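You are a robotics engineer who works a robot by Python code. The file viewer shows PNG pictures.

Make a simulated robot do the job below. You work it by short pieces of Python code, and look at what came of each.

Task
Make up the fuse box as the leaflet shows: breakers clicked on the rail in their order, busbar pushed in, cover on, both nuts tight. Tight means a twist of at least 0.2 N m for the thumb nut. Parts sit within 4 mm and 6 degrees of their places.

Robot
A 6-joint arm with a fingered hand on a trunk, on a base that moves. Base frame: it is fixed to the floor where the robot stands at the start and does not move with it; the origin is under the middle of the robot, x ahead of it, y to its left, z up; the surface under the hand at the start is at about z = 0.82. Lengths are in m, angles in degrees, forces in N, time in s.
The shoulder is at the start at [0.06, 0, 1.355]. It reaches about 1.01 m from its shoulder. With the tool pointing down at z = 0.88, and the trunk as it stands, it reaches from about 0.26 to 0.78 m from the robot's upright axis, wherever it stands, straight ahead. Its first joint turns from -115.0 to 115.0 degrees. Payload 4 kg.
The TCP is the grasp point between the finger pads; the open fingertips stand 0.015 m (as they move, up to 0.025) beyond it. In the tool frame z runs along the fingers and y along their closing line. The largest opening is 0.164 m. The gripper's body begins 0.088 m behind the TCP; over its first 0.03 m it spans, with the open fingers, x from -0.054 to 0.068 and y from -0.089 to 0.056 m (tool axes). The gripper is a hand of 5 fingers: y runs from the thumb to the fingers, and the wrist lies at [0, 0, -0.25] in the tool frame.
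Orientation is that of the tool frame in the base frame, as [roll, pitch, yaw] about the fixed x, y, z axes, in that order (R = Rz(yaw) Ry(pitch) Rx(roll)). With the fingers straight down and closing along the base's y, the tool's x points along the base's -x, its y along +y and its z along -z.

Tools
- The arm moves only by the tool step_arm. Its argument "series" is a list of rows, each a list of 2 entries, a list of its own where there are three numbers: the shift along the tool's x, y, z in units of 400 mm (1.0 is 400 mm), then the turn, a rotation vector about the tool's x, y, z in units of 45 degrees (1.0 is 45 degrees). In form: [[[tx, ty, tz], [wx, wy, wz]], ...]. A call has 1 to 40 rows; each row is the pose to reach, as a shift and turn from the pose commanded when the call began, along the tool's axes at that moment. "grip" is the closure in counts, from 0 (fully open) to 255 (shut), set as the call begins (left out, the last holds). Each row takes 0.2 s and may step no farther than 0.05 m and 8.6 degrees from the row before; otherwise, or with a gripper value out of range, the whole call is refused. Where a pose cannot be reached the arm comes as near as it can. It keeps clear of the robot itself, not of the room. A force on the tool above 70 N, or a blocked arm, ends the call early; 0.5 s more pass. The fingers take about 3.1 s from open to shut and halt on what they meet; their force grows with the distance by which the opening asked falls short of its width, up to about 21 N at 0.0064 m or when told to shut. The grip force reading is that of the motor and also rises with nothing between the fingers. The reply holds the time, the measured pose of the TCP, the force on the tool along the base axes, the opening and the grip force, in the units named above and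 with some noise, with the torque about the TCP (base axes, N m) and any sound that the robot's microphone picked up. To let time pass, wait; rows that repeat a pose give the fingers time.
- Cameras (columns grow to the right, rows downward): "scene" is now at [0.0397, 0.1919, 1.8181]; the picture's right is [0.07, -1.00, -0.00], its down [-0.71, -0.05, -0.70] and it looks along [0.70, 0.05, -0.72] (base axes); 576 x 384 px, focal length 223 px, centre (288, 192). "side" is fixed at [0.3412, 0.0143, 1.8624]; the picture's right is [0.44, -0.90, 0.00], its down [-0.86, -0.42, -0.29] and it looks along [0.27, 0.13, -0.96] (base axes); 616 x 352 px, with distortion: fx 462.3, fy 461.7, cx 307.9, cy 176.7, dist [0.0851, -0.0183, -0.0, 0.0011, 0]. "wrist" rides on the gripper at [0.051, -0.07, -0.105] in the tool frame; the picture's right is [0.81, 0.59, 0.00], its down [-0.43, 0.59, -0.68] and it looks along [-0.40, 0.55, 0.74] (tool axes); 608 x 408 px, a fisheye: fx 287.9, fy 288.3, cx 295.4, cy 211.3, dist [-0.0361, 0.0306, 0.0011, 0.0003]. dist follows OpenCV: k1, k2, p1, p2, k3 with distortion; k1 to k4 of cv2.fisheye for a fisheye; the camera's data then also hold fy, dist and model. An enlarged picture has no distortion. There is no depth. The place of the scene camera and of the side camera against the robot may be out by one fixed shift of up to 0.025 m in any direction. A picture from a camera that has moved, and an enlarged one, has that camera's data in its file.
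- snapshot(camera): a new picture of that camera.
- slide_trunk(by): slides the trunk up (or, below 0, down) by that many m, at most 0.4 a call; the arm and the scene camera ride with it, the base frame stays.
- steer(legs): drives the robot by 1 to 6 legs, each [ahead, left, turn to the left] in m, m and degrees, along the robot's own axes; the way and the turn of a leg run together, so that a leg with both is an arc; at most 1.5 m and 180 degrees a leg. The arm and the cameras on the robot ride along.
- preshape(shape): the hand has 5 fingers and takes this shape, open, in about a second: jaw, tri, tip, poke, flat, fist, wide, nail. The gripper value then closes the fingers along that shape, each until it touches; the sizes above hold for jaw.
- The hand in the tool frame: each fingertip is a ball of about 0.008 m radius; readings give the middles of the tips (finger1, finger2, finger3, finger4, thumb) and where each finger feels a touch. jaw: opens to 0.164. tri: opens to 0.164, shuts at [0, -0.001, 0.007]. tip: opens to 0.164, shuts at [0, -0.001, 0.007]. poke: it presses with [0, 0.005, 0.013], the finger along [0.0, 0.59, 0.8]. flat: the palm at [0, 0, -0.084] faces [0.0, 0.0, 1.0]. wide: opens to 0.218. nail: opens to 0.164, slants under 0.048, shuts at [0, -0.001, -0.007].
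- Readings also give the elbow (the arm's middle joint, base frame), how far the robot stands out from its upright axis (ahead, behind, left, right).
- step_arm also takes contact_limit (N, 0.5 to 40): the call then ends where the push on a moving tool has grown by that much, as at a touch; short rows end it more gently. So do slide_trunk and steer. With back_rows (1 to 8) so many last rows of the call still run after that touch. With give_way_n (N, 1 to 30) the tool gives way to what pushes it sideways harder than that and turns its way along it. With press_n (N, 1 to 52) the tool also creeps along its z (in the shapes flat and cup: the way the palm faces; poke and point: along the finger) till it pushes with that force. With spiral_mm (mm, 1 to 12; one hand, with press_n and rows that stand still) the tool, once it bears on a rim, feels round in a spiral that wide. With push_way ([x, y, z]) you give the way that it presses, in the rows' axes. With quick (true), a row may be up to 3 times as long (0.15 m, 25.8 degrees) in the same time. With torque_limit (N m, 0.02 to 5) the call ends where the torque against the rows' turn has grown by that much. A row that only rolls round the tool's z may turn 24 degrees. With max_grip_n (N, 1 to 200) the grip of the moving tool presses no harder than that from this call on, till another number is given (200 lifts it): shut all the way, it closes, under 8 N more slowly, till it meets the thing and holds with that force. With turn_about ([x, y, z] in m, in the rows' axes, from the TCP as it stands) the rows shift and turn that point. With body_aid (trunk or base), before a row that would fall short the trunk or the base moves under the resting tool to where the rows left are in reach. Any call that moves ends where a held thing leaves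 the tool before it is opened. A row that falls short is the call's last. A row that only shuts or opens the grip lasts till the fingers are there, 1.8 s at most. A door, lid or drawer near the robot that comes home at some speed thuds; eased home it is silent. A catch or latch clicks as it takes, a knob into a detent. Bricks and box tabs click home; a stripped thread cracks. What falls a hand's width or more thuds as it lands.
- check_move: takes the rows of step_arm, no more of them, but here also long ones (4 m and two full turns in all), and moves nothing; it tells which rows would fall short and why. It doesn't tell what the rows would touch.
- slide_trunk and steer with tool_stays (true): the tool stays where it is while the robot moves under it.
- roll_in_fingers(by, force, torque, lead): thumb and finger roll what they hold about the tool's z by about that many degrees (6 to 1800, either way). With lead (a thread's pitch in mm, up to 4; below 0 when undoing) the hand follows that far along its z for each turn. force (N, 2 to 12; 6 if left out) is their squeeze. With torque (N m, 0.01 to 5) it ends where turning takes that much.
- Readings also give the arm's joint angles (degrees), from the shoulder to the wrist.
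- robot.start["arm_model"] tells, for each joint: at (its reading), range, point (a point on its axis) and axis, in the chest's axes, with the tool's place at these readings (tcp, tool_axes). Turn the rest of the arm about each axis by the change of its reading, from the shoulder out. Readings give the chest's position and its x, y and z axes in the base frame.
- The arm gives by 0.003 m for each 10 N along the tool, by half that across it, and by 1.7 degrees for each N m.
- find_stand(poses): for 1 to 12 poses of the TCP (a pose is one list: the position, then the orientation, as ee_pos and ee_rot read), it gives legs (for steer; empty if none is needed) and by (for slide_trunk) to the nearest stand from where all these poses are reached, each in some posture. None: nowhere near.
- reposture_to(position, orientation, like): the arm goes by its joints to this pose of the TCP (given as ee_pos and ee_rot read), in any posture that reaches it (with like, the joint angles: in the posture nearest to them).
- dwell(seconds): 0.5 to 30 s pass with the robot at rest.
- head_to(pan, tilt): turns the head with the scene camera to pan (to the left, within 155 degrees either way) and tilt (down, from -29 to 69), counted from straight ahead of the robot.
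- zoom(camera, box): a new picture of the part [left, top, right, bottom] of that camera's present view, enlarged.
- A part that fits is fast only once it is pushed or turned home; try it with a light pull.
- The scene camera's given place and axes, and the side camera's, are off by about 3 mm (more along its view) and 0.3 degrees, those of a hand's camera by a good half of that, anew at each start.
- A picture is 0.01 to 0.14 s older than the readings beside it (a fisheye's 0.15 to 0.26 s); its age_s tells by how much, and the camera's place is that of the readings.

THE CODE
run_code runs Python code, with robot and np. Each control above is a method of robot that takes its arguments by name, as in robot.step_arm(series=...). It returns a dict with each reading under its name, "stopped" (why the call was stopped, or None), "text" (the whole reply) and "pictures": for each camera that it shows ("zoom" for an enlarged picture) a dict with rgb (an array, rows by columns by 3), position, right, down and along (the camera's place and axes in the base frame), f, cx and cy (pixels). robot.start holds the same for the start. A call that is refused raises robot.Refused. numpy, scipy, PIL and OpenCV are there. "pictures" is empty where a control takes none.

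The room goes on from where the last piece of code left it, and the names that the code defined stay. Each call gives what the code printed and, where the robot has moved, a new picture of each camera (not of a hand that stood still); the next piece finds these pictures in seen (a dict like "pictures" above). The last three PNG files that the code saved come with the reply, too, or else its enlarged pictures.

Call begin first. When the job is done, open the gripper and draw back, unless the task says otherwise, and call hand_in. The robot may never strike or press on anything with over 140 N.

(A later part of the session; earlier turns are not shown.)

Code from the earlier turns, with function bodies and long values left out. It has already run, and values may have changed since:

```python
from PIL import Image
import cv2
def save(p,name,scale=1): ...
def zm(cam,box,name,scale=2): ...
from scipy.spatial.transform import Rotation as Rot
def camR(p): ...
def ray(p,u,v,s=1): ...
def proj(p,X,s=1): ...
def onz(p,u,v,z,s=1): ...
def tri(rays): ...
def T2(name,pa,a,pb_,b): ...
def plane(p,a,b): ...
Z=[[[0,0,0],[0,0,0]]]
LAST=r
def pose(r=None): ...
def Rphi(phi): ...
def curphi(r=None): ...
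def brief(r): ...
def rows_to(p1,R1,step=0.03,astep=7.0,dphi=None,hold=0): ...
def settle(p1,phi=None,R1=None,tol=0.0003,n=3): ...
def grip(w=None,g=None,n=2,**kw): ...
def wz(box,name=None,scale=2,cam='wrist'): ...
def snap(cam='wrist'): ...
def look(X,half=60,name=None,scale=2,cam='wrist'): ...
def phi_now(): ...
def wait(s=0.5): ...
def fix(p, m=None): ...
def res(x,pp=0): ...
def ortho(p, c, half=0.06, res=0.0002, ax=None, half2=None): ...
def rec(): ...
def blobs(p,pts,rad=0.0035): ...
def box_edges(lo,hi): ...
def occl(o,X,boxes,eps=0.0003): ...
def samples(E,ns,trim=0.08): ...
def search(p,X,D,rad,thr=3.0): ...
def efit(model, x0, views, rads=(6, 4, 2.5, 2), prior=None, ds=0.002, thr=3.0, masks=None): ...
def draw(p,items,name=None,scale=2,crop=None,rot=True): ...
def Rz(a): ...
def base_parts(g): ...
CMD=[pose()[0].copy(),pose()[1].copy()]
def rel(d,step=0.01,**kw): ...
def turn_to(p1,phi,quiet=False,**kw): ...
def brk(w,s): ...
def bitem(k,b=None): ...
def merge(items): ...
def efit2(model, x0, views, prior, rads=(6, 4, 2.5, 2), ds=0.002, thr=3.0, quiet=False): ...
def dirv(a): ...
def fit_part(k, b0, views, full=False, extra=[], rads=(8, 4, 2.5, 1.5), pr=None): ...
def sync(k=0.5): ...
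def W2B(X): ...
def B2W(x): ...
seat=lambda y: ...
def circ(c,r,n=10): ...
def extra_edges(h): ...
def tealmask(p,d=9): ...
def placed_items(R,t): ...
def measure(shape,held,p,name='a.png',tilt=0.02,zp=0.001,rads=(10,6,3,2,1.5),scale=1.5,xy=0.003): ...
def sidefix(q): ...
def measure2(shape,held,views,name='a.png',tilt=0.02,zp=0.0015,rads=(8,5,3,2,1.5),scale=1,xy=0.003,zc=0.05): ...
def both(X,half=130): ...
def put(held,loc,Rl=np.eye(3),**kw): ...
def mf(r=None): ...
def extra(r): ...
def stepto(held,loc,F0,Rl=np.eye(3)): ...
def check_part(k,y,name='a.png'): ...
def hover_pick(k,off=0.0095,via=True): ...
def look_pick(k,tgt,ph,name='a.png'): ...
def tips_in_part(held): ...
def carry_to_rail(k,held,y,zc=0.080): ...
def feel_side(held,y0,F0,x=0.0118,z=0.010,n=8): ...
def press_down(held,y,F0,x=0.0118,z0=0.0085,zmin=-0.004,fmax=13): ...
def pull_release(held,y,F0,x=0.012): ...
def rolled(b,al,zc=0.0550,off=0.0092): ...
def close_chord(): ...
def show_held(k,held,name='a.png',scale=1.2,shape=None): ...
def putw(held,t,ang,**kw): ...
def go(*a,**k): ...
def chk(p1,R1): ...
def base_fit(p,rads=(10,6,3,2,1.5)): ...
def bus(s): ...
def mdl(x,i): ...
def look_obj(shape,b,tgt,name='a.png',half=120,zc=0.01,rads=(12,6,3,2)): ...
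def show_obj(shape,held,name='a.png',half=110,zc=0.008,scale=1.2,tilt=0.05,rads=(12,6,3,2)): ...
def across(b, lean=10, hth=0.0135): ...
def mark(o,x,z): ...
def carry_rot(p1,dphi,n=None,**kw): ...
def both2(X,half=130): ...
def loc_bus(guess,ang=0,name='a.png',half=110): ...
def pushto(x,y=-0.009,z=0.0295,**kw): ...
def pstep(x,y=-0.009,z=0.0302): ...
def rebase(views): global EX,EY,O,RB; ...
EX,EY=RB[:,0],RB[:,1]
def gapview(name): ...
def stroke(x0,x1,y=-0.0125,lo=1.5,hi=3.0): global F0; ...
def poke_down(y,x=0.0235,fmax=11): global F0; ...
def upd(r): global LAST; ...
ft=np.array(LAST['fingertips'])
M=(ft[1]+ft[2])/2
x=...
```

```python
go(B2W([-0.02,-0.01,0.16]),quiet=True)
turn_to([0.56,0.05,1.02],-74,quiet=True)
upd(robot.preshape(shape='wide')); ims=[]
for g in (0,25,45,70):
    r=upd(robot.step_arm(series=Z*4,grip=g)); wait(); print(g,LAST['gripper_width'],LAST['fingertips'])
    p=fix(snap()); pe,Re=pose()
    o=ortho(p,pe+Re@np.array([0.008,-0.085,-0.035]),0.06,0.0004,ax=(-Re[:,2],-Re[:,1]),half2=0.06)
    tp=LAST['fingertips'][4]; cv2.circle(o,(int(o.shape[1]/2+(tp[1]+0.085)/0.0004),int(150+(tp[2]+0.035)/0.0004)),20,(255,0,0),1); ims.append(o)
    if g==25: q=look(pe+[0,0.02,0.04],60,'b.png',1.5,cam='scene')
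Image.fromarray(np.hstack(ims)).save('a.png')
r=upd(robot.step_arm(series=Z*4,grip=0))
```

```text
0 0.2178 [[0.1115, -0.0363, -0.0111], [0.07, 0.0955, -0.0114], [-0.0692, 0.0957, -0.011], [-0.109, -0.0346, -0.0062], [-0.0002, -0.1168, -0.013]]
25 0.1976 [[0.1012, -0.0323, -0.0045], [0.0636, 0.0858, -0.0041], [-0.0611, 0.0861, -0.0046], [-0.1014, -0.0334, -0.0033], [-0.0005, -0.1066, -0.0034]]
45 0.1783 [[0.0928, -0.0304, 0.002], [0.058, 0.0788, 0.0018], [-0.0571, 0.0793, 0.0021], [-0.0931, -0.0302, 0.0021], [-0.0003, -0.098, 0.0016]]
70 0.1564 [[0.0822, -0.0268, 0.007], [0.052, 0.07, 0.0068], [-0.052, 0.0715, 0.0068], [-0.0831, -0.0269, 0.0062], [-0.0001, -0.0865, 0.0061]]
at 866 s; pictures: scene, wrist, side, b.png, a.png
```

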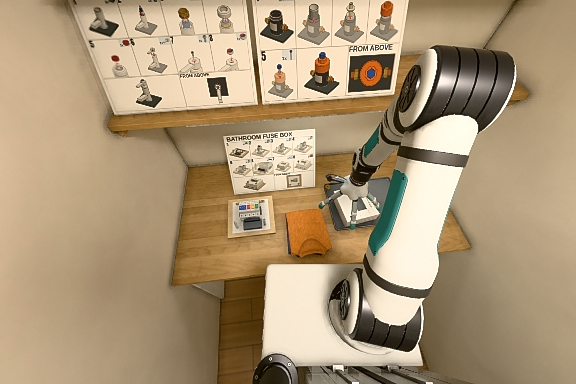

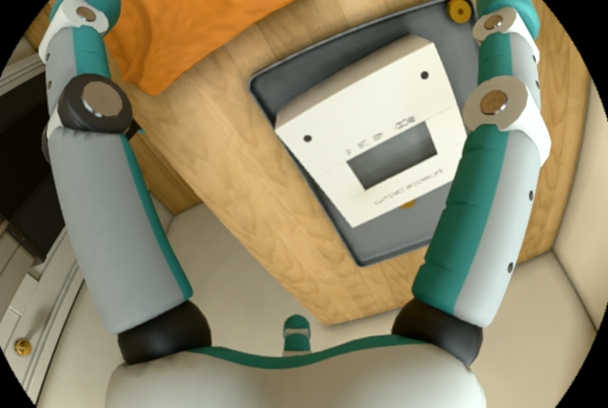

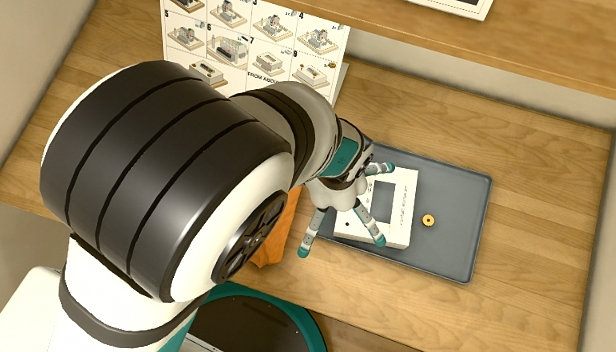

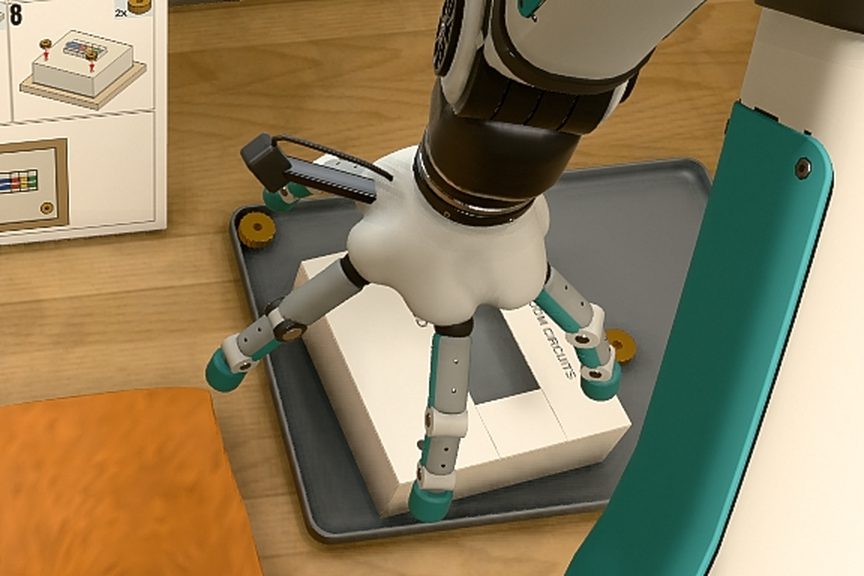

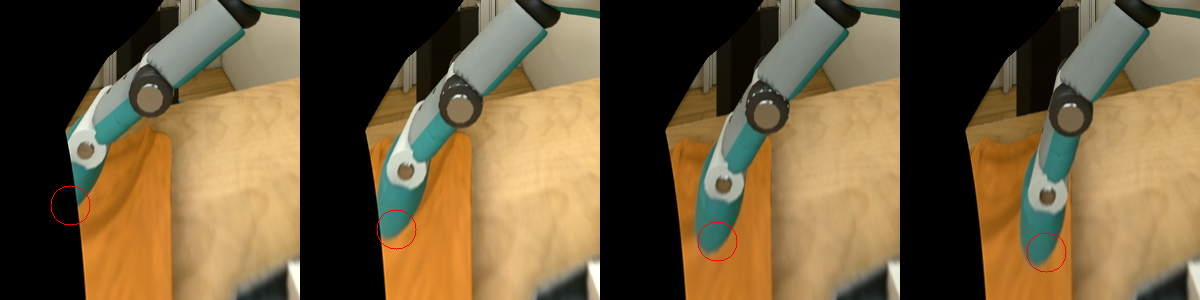

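```python
def cov(s):
    a,b,h,w0,w1,wy,hx,hy,hr=s
    E=box_edges([-a,-b,0],[a,b,h])+[e for e in box_edges([w0,-wy,0],[w1,wy,h]) if e[0][2]==h]+circ([hx,hy,h],hr,8)+circ([hx,-hy,h],hr,8)
    Bx=[([-a,-b,0],[w0,b,h]),([w1,-b,0],[a,b,h]),([-a,wy,0],[a,b,h]),([-a,-b,0],[a,-wy,h])]
    return E,Bx
CS=np.array([0.0805,0.0853,0.056,-0.0112,0.0352,0.046,-0.055,0.064,0.004]); cp=[0.631,-0.0315,0.8235,-74.2]
CC=np.array([0.631,-0.0315,0.87]); K=[]
for pos,ph in (([0.60,0.01,1.03],-74),([0.60,-0.05,1.03],16),([0.63,-0.06,1.02],106)):
    turn_to(pos,ph,quiet=True); wait(); sync(0.5); p=fix(look(CC,170)); p['mask']=tealmask(p); K.append(p)
def mdl(x,i): return [(*cov(x[:9]),Rz(x[11]),np.array([x[9],x[10],0.8235])+x[12+3*i:15+3*i])]
x=efit2(mdl,np.r_[CS,cp[0],cp[1],cp[3],np.zeros(9)],K,np.r_[np.ones(9)*0.002,0.004,0.004,3,np.ones(9)*0.0006],rads=(12,6,3,2,1.5))
print(x[:9]*1000,x[9:12],x[12:]*1000); CS=x[:9].copy(); cp=[x[9],x[10],0.8235,x[11]]
Image.fromarray(np.hstack([draw(p,[(mdl(x,i)[0],(255,0,0))],scale=0.8) for i,p in enumerate(K)])).save('a.png')
```

```text
efit n 1965 inl 1965 med 0.02
[ 80.346   85.4879  56.2702 -11.3358  35.3802  46.2748 -55.2466  64.3487   4.1815] [  0.6317  -0.0322 -75.1304] [-0.6537 -0.7285  0.5789 -0.1233  0.5786 -0.2613  0.7926  0.1355  0.0567]
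at 875 s; pictures: scene, wrist, side, a.png
```

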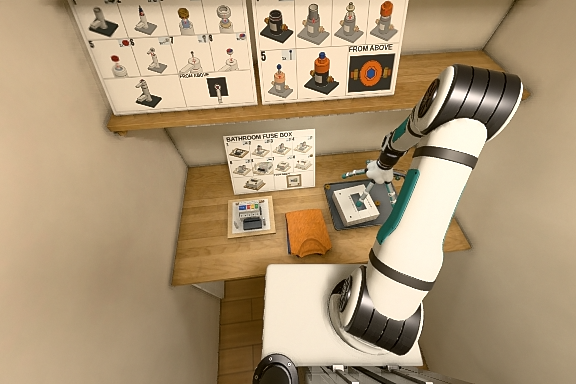

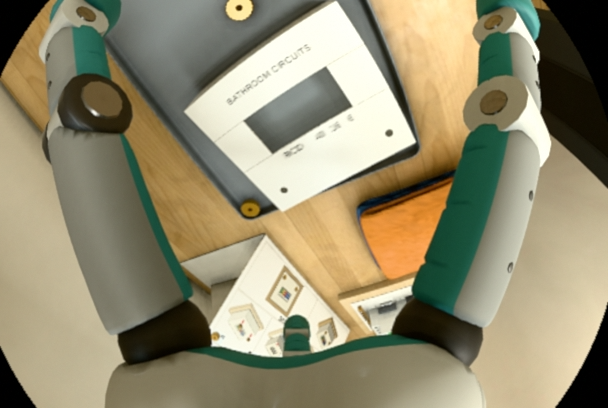

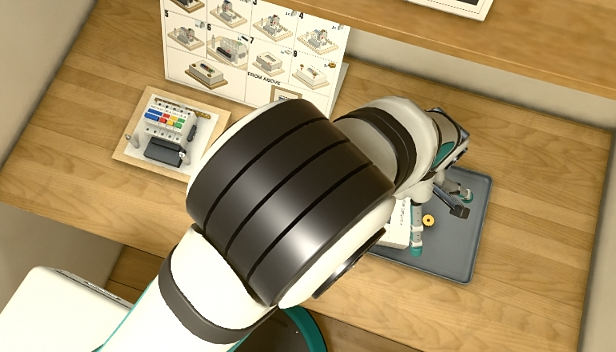

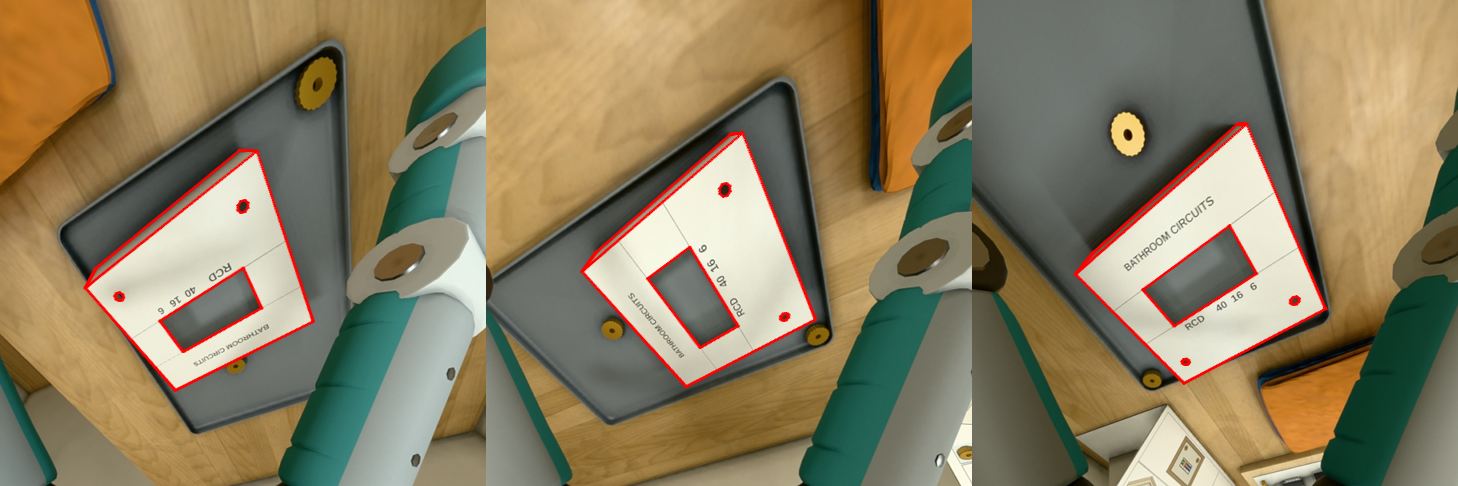

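```python
COV=cov(CS)
tgt=np.array([cp[0],cp[1],0.869])+dirv(cp[3])*0.0095
turn_to(tgt+[0,0,0.10],cp[3],quiet=True,grip=8)
go(tgt+[0,0,0.035],step=0.015,quiet=True); wait(); print(sync(0.7))
cp=look_obj(COV,cp,tgt,name=None,half=200,zc=0.056)
tgt=np.array([cp[0],cp[1],0.869])+dirv(cp[3])*0.0095
go(tgt,phi=cp[3],step=0.005,contact_limit=3)
assert not LAST['stopped']
r=grip(g=255,n=5,max_grip_n=15); wait(1.5); brief(LAST)
held=(CMD[1].T@Rz(cp[3]),CMD[1].T@(np.array(cp[:3])-CMD[0]))
rel([0,0,0.005],step=0.002,hold=3)
held=show_obj(COV,held,half=200,zc=0.056,tilt=0.02); tips_in_part(held)
```

```text
[ 1.2 -0.4 -0.9]
  efit n 890 inl 883 med 0.03
[  0.6322  -0.0325   0.8235 -75.0883] moved [ 0.5 -0.4  0.7] 0.0
t 885.2 pos [0.6333, -0.0421, 0.8695] rot [-180.0, 0.3, 15.0] phi -75.0 F [0.7, -0.2, -0.2] T [0.01, 0.04, -0.02] w 0.2102 ff 0.0 j7 55.8 stop None | 
     meas-cmd mm [-1.3 -0.4  0.5] [-0.1  0.3  0.1]
t 887.9 pos [0.6346, -0.0424, 0.8714] rot [179.9, 0.0, 15.0] phi -75.0 F [1.0, -1.9, 3.5] T [-0.22, -0.01, 0.08] w 0.1728 ff 15.0 j7 55.4 stop None | mean force: [0.27, -0.95, 2.3] | touch: [[0.0855, -0.0287, -0.0077], [0.0517, 0.0695, -0.0079], [-0.0514, 0.0689, -0.0066], [-0.0853, -0.0295, -0.008], [0.0002, -0.091, -0.0088]]
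  tips [[0.0917, -0.0285, 0.0028], [0.0521, 0.0759, 0.0048], [-0.0519, 0.0767, 0.0044], [-0.092, -0.0283, 0.0026], [0.0, -0.0972, 0.0024]]
t 889.4 pos [0.6345, -0.0422, 0.8712] rot [180.0, 0.0, 15.0] phi -75.0 F [0.8, -3.0, 4.1] T [-0.12, -0.01, 0.01] w 0.1725 ff 15.1 j7 55.2 stop None | mean force: [0.6, -2.41, 4.23] | touch: [[0.0852, -0.0292, -0.0075], [0.0511, 0.0689, -0.0083], [-0.0533, 0.0685, -0.0084], [-0.0847, -0.0285, -0.0072], [0.0007, -0.0912, -0.0084]]
t 890.8 pos [0.636, -0.042, 0.8739] rot [-179.7, 0.0, 15.0] phi -75.0 F [-0.5, -0.7, -3.5] T [-0.04, 0.01, 0.0] w 0.1751 ff 15.0 j7 54.8 stop None | mean force: [-0.08, -0.08, -3.48] | touch: [[0.0849, -0.0289, -0.0069], [0.0535, 0.069, -0.0074], [-0.0527, 0.0683, -0.0073], [-0.085, -0.0298, -0.0071], [0.0007, -0.0912, -0.0066]]
     meas-cmd mm [ 1.4 -0.3 -0.1] [0.3 0.1 0.1]
  efit n 513 inl 449 med 0.21
  shift mm [-3.   0.3 -1.7] turn [-0.1  0.3  0.1]
    f1 [-17.5  91.7  45.3]    f2 [87.1 52.8 44.4]    f3 [ 87.9 -54.8  43.9]    f4 [-17.8 -91.4  43.9]    th [-84.7  -0.2  44.3]
at 891 s; pictures: scene, wrist, side, a.png
```

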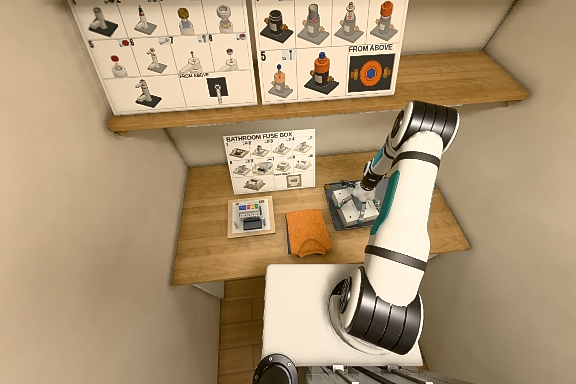

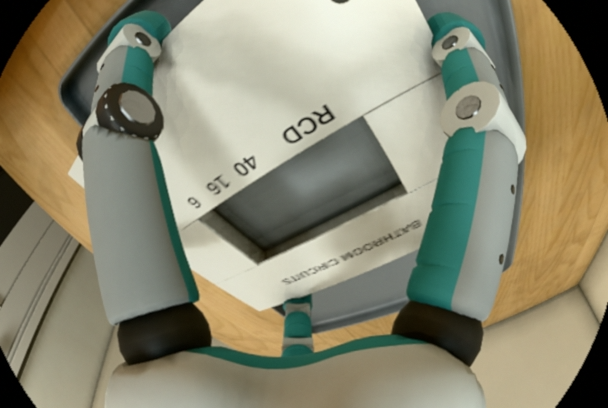

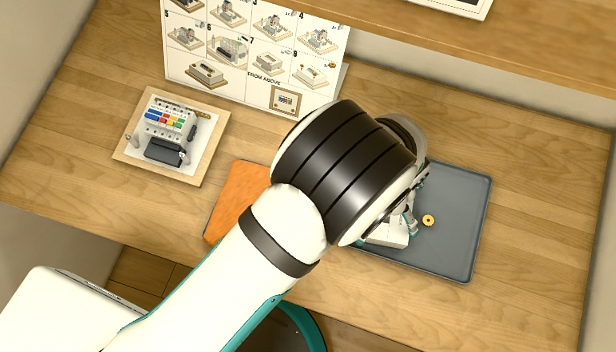

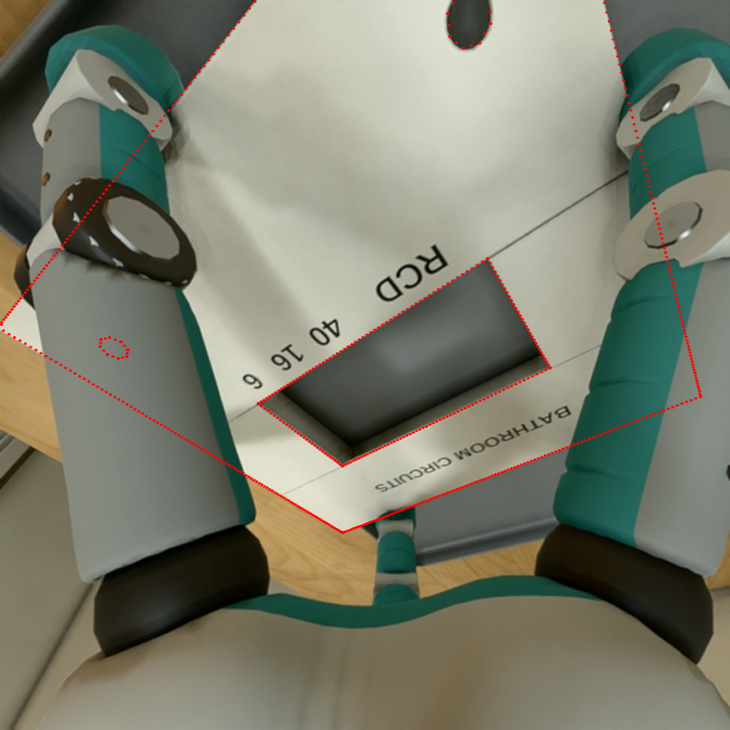

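```python
rel([0,0,0.005],step=0.003,quiet=True)
for i in range(4):
    r=wait(2.5); print(r['clock'],r['gripper_width'],r['finger_force'],mf().round(1),np.mean([t[2] for t in r['touch'] if t is not None]).round(4),sum(t is not None for t in r['touch']))
h2=show_obj(COV,held,half=200,zc=0.056,tilt=0.02,name=None); tips_in_part(h2)
```

```text
894.8 0.177 15.2 [-0.  -0.  -3.4] -0.0071 5
897.3 0.177 15.0 [ 0.1  0.  -3.5] -0.0067 5
899.8 0.177 14.6 [ 0.  -0.1 -3.5] -0.007 5
902.3 0.177 14.8 [ 0.   0.  -3.7] -0.007 5
  efit n 530 inl 513 med 0.05
  shift mm [ 1.4 -0.7  0.1] turn [ 0.  -0.1 -0.1]
    f1 [-19.   92.4  45.2]    f2 [86.1 53.8 43.7]    f3 [ 87.  -53.   43.3]    f4 [-19.  -90.7  43.9]    th [-86.    0.3  44.2]
at 903 s; pictures: scene, wrist, side, 1090_zoom.png
```

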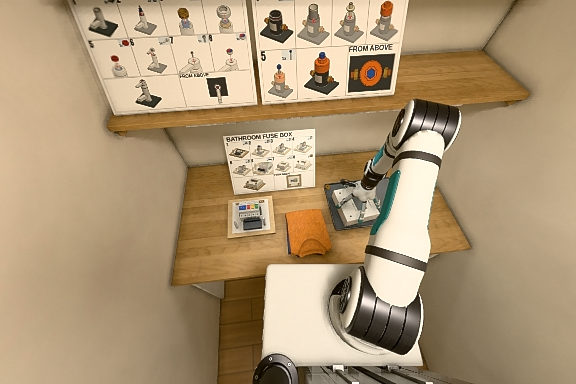

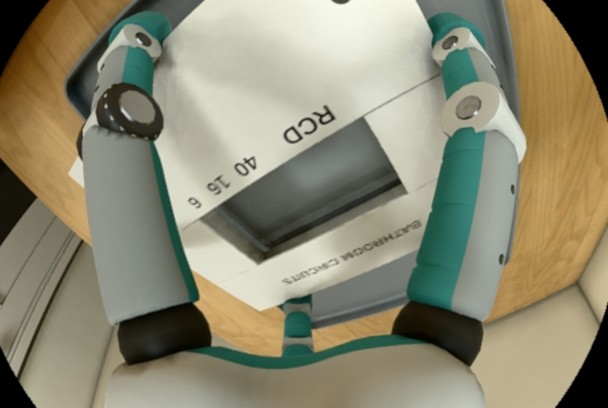

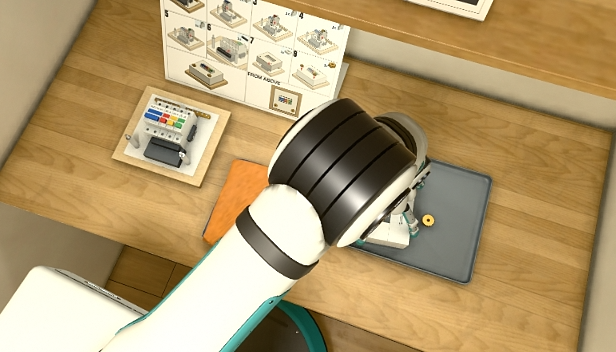

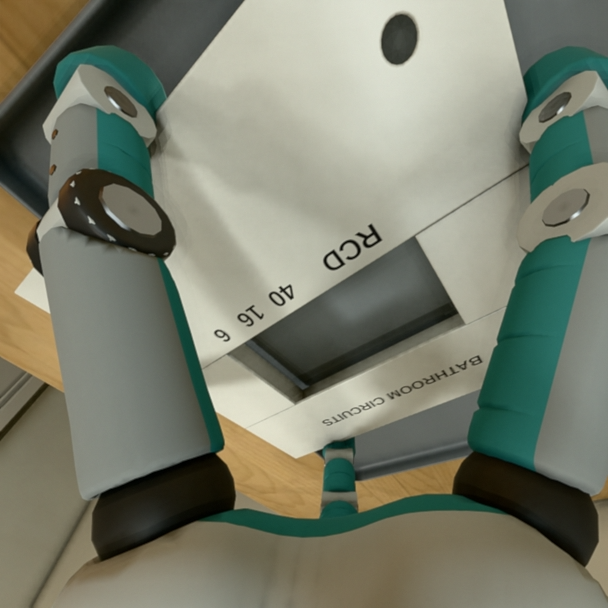

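```python
held=h2
rel([0,0,0.04],step=0.006,quiet=True)
putw(held,[0.57,0.02,0.90],-60,step=0.012,astep=4,quiet=True); assert not LAST['stopped']
putw(held,[0.55,0.22,0.94],6.98,step=0.012,astep=4,quiet=True); assert not LAST['stopped']
put(held,[0,0,0.10],step=0.012,quiet=True); assert not LAST['stopped']
put(held,[0,0,0.086],step=0.005,hold=1); print(sync(0.8))
def both3():
    wait(); return [fix(look(B2W([-0.01,0.01,0.10]),200)),sidefix(wz([85,70,255,200],cam='side'))]
vs=both3()
loc,Rl,h2=measure2(COV,held,vs,zc=0.056,tilt=0.01,rads=(8,5,3,2,1.5))
```

```text
t 916.8 pos [0.5919, 0.4698, 0.9754] rot [179.6, -0.2, 97.1] phi 7.1 F [0.1, 0.0, -3.4] T [0.02, -0.07, 0.04] w 0.1769 ff 14.8 j7 30.5 stop None | touch: [[0.0842, -0.0299, -0.007], [0.0529, 0.0688, -0.0063], [-0.0531, 0.0688, -0.0059], [-0.0853, -0.0286, -0.0059], [0.0004, -0.0908, -0.0067]]
     meas-cmd mm [-1.4 -0.7  2. ] [ 0.1 -0.1  0.1]
[-0.9 -0.2  1.9]
  efit n 1504 inl 1421 med 0.25
  part in box frame mm [-1.07  0.83 86.53] rot [ 0.21 -0.48  0.15] base shifts [[0.3, 0.6, 0.2], [-0.0, 0.2, -0.0]]
at 917 s; pictures: scene, wrist, side, a.png
```

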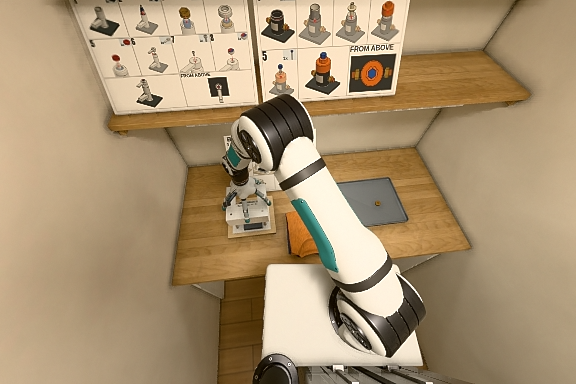

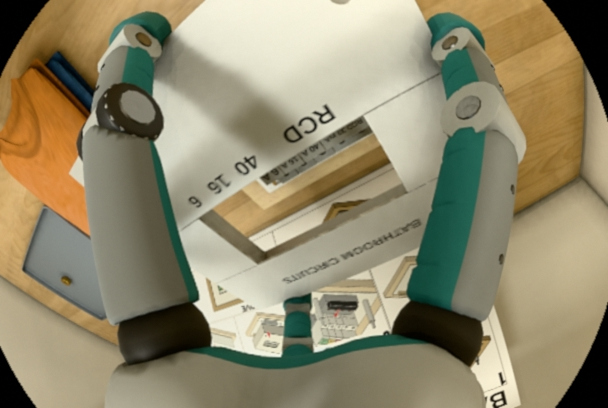

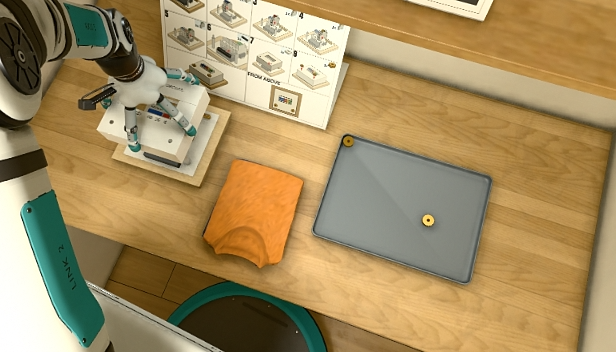

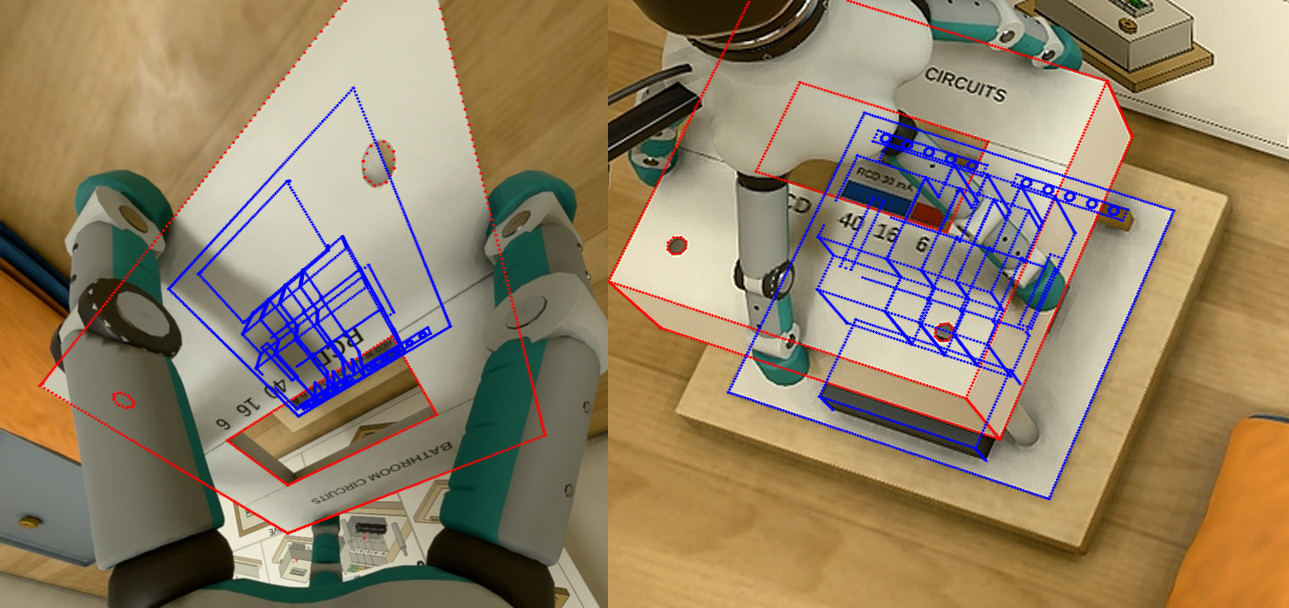

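```python
import inspect
held=h2
r=put(held,[0,0,0.055],step=0.005,contact_limit=3); brief(r)
vs=both3(); loc,Rl,h2=measure2(COV,held,vs,zc=0.056,tilt=0.01)
print(COV[0].shape if hasattr(COV[0],'shape') else COV)
save(vs[0],'w.png',2); save(vs[1],'s.png',2)
```

```text
t 919.1 pos [0.5927, 0.4695, 0.9418] rot [-179.9, -0.1, 97.0] phi 7.0 F [-0.1, 0.6, -2.8] T [0.01, -0.05, 0.0] w 0.1769 ff 15.0 j7 29.9 stop None | touch: [[0.0846, -0.03, -0.006], [0.0535, 0.0691, -0.0055], [-0.0538, 0.0689, -0.0065], [-0.0848, -0.0294, -0.006], [0.0001, -0.0913, -0.0073]]
     meas-cmd mm [-1.4 -0.3 -1.5] [ 0.3 -0.1  0.1]
t 919.1 pos [0.5927, 0.4695, 0.9418] rot [-179.9, -0.1, 97.0] phi 7.0 F [-0.1, 0.6, -2.8] T [0.01, -0.05, 0.0] w 0.1769 ff 15.0 j7 29.9 stop None | touch: [[0.0846, -0.03, -0.006], [0.0535, 0.0691, -0.0055], [-0.0538, 0.0689, -0.0065], [-0.0848, -0.0294, -0.006], [0.0001, -0.0913, -0.0073]]
  efit n 1287 inl 1236 med 0.25
  part in box frame mm [-1.06  0.47 53.65] rot [0.23 0.06 0.21] base shifts [[-0.4, 1.7, 0.6], [0.2, 0.3, -0.0]]
([(array([-0.0803, -0.0855,  0.    ]), array([ 0.0803, -0.0855,  0.    ])), (array([-0.0803, -0.0855,  0.0563]), array([ 0.0803, -0.0855,  0.0563])), (array([-0.0803,  0.0855,  0.    ]), array([0.0803, 0.0855, 0.    ])), (array([-0.0803,  0.0855,  0.0563]), array([0.0803, 0.0855, 0.0563])), (array([-0.0803, -0.0855,  0.    ]), array([-0.0803,  0.0855,  0.    ])), (array([ 0.0803, -0.0855,  0.    ]), array([0.0803, 0.0855, 0.    ])), (array([-0.0803, -0.0855,  0.0563]), array([-0.0803,  0.0855,  0.0563])), (array([ 0.0803, -0.0855,  0.0563]), array([0.0803, 0.0855, 0.0563])), (array([-0.0803, -0.0855,  0.    ]), array([-0.0803, -0.0855,  0.0563])), (array([-0.0803,  0.0855,  0.    ]), array([-0.0803,  0.0855,  0.0563])), (array([ 0.0803, -0.0855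,  0.    ]), array([ 0.0803, -0.0855,  0.0563])), (array([0.0803, 0.0855, 0.    ]), array([0.0803, 0.0855, 0.0563])), (array([-0.0113, -0.0463,  0.0563]), array([ 0.0354, -0.0463,  0.0563])), (array([-0.0113,  0.0463,  0.0563]), array([0.0354, 0.0463, 0.0563])), (array([-0.0113, -0.0463,  0.0563]), array([-0.0113,  0.0463,  0.0563])), (array([ 0.0354, -0.0463,  0.0563]), array([0.0354, 0.0463, 0.0563])), (array([-0.0511,  0.0643,  0.0563]), array([-0.0523,  0.0673,  0.0563])), (array([-0.0523,  0.0673,  0.0563]), array([-0.0552,  0.0685,  0.0563])), (array([-0.0552,  0.0685,  0.0563]), array([-0.0582,  0.0673,  0.0563])), (array([-0.0582,  0.0673,  0.0563]), array([-0.0594,  0.0643,  0.0563])), (array([-0.0594,  0.0643,  0.0563]), array([-0.0582,  0.0614,  0.0563])), (array([-0.0582,  0.0614,  0.0563]), array([-0.0552,  0.0602,  0.0563])), (array([-0.0552,  0.0602,  0.0563]), array([-0.0523,  0.0614,  0.0563])), (array([-0.0523,  0.0614,  0.0563]), array([-0.0511,  0.0643,  0.0563])), (array([-0.0511, -0.0643,  0.0563]), array([-0.0523, -0.0614,  0.0563])), (array([-0.0523, -0.0614,  0.0563]), array([-0.0552, -0.0602,  0.0563])), (array([-0.0552, -0.0602,  0.0563]), array([-0.0582, -0.0614,  0.0563])), (array([-0.0582, -0.0614,  0.0563]), array([-0.0594, -0.0643,  0.0563])), (array([-0.0594, -0.0643,  0.0563]), array([-0.0582, -0.0673,  0.0563])), (array([-0.0582, -0.0673,  0.0563]), array([-0.0552, -0.0685,  0.0563])), (array([-0.0552, -0.0685,  0.0563]), array([-0.0523, -0.0673,  0.0563])), (array([-0.0523, -0.0673,  0.0563]), array([-0.0511, -0.0643,  0.0563]))], [([np.float64(-0.08034604456999933), np.float64(-0.08548792127839766), 0], [np.float64(-0.01133581749804752), np.float64(0.08548792127839766), np.float64(0.05627019808307407)]), ([np.float64(0.035380190310790524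), np.float64(-0.08548792127839766), 0], [np.float64(0.08034604456999933), np.float64(0.08548792127839766), np.float64(0.05627019808307407)]), ([np.float64(-0.08034604456999933), np.float64(0.04627481952099214), 0], [np.float64(0.08034604456999933), np.float64(0.08548792127839766), np.float64(0.05627019808307407)]), ([np.float64(-0.08034604456999933), np.float64(-0.08548792127839766), 0], [np.float64(0.08034604456999933), np.float64(-0.04627481952099214), np.float64(0.05627019808307407)])])
at 920 s; pictures: scene, wrist, side, a.png, w.png, s.png
```

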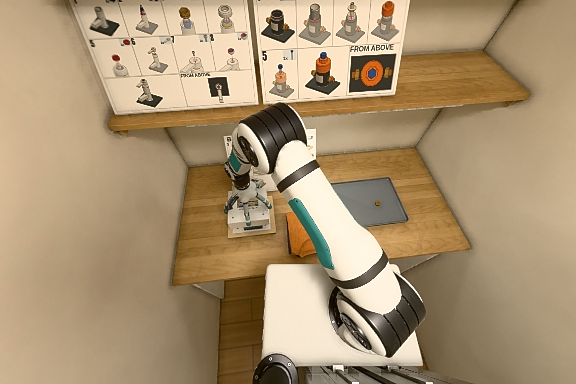

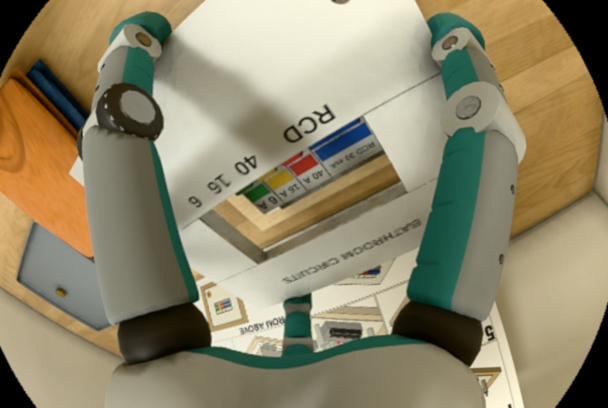

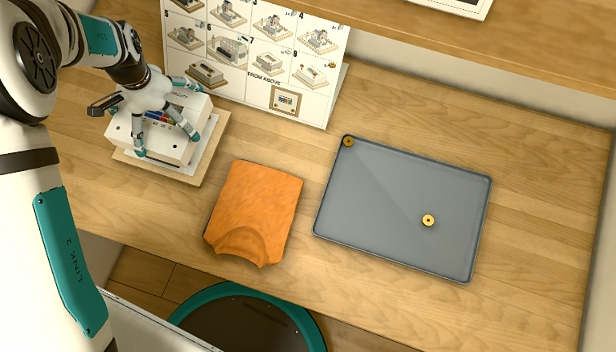

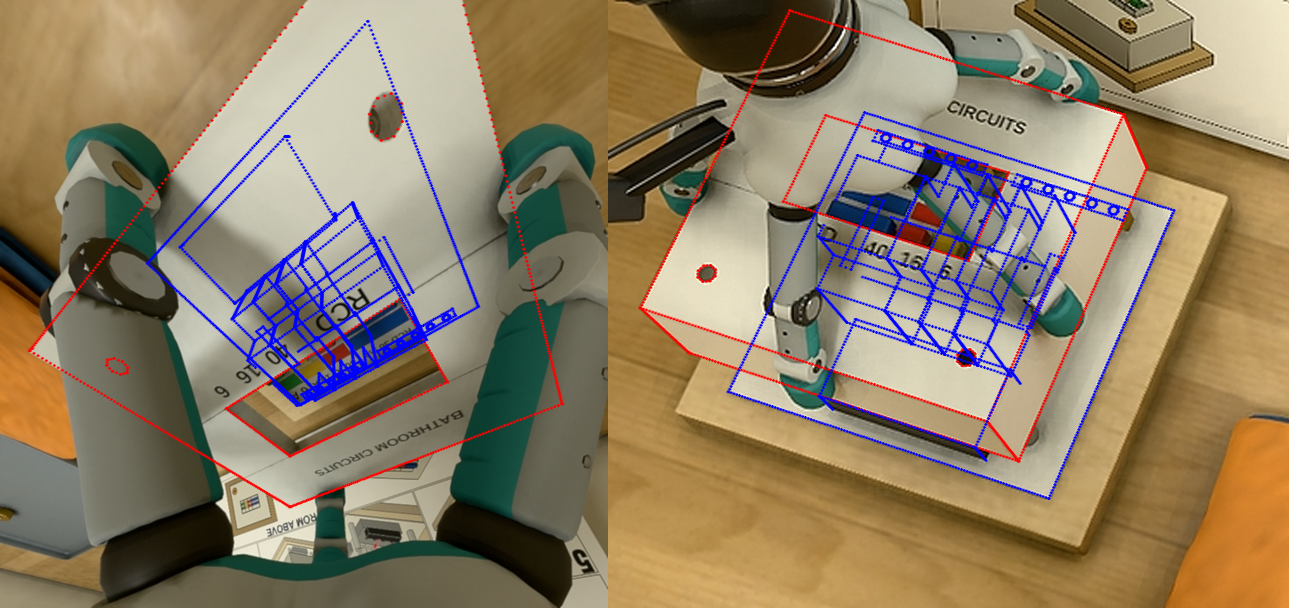

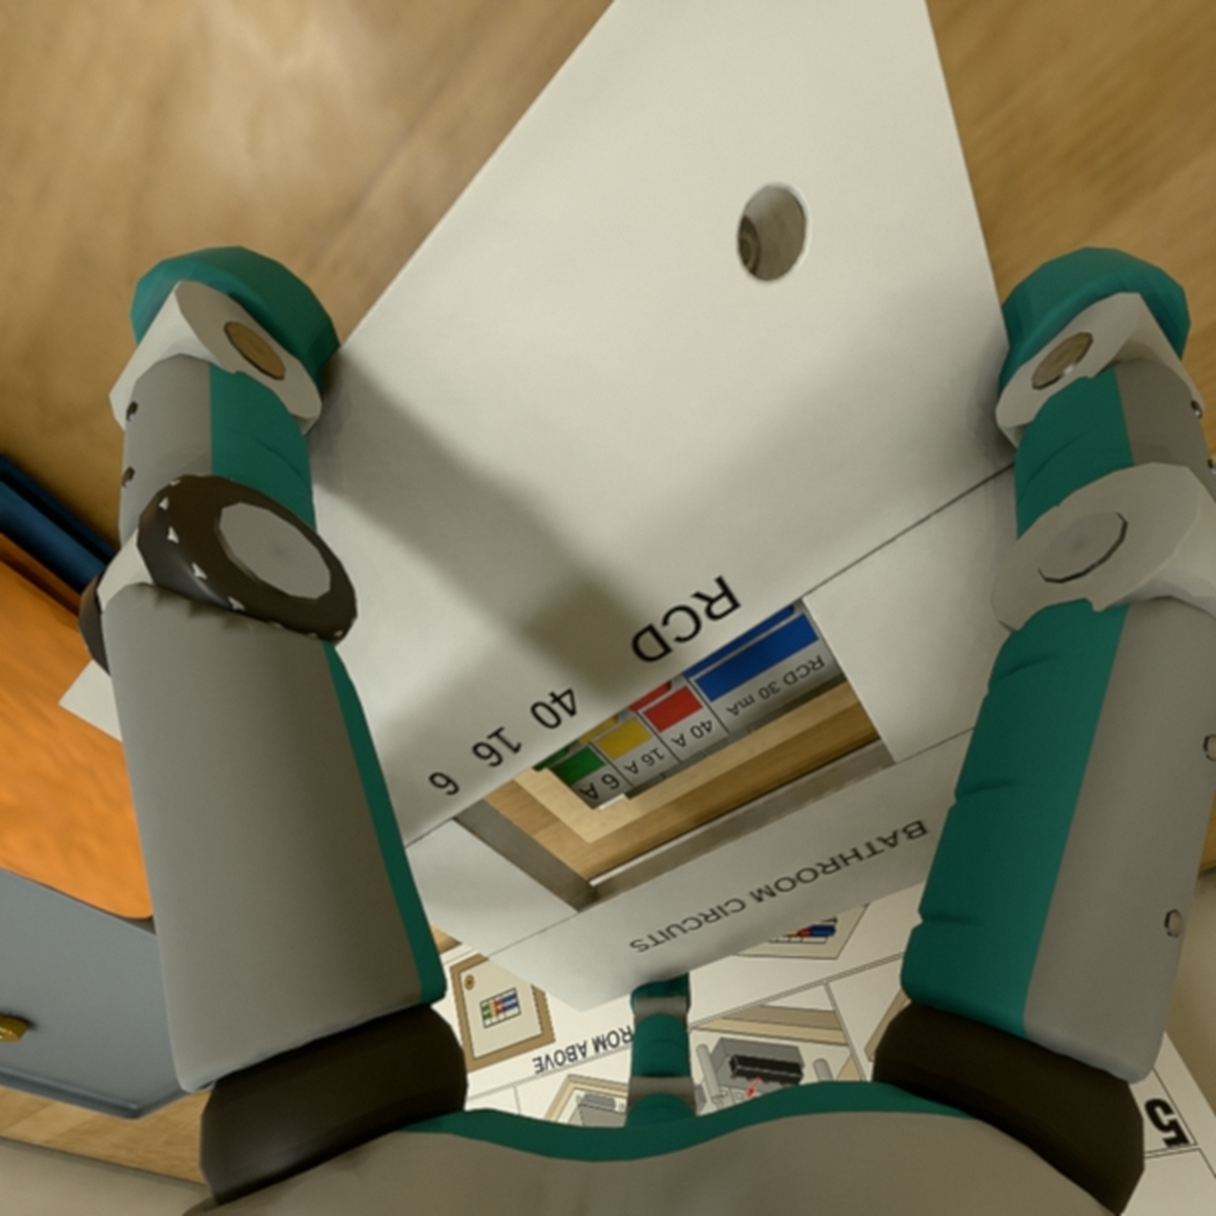

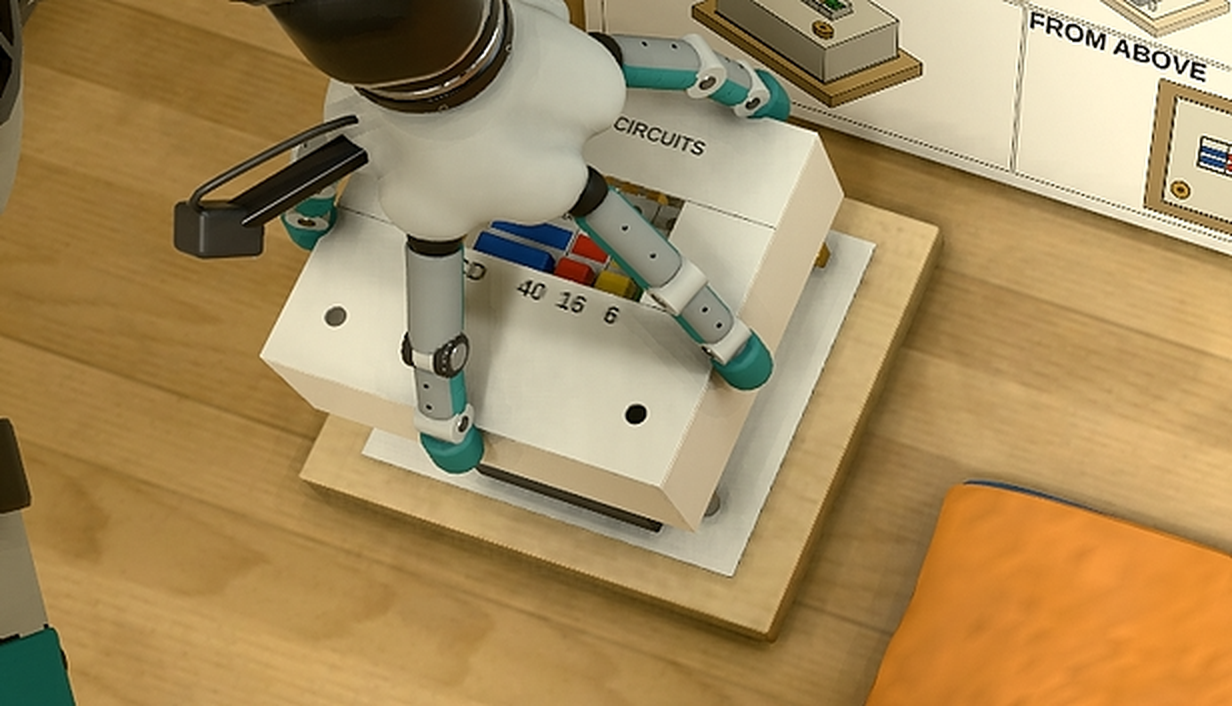

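```python
held=h2
F0=mf(wait(0.8)); print(F0)
for z in (0.048,0.042,0.036):
    F=stepto(held,[0,0,z],F0)
    if np.abs(F).max()>2: break
vs=both3(); loc,Rl,h2=measure2(COV,held,vs,zc=0.056,tilt=0.01)
save(vs[0],'w.png',2); save(vs[1],'s.png',2)
```

```text
[-0.12 -0.03 -3.62]
   [ 0.  0. 48.] F [ 0.1 -0.   0.1] T [ 0.03 -0.01  0.02] z 0.9365 w 0.1769 
   [ 0.  0. 42.] F [-0.  -0.   0.1] T [ 0.01 -0.03  0.  ] z 0.9323 w 0.1769 
   [ 0.  0. 36.] F [ 0.   0.1 -0.1] T [ 0.01  0.01 -0.02] z 0.9252 w 0.1769 
  efit n 1263 inl 1200 med 0.25
  part in box frame mm [-0.05  0.01 36.02] rot [-0.2   0.21 -0.13] base shifts [[0.0, -0.1, 1.4], [0.2, 0.3, -0.0]]
at 925 s; pictures: scene, wrist, side, a.png, w.png, s.png
```

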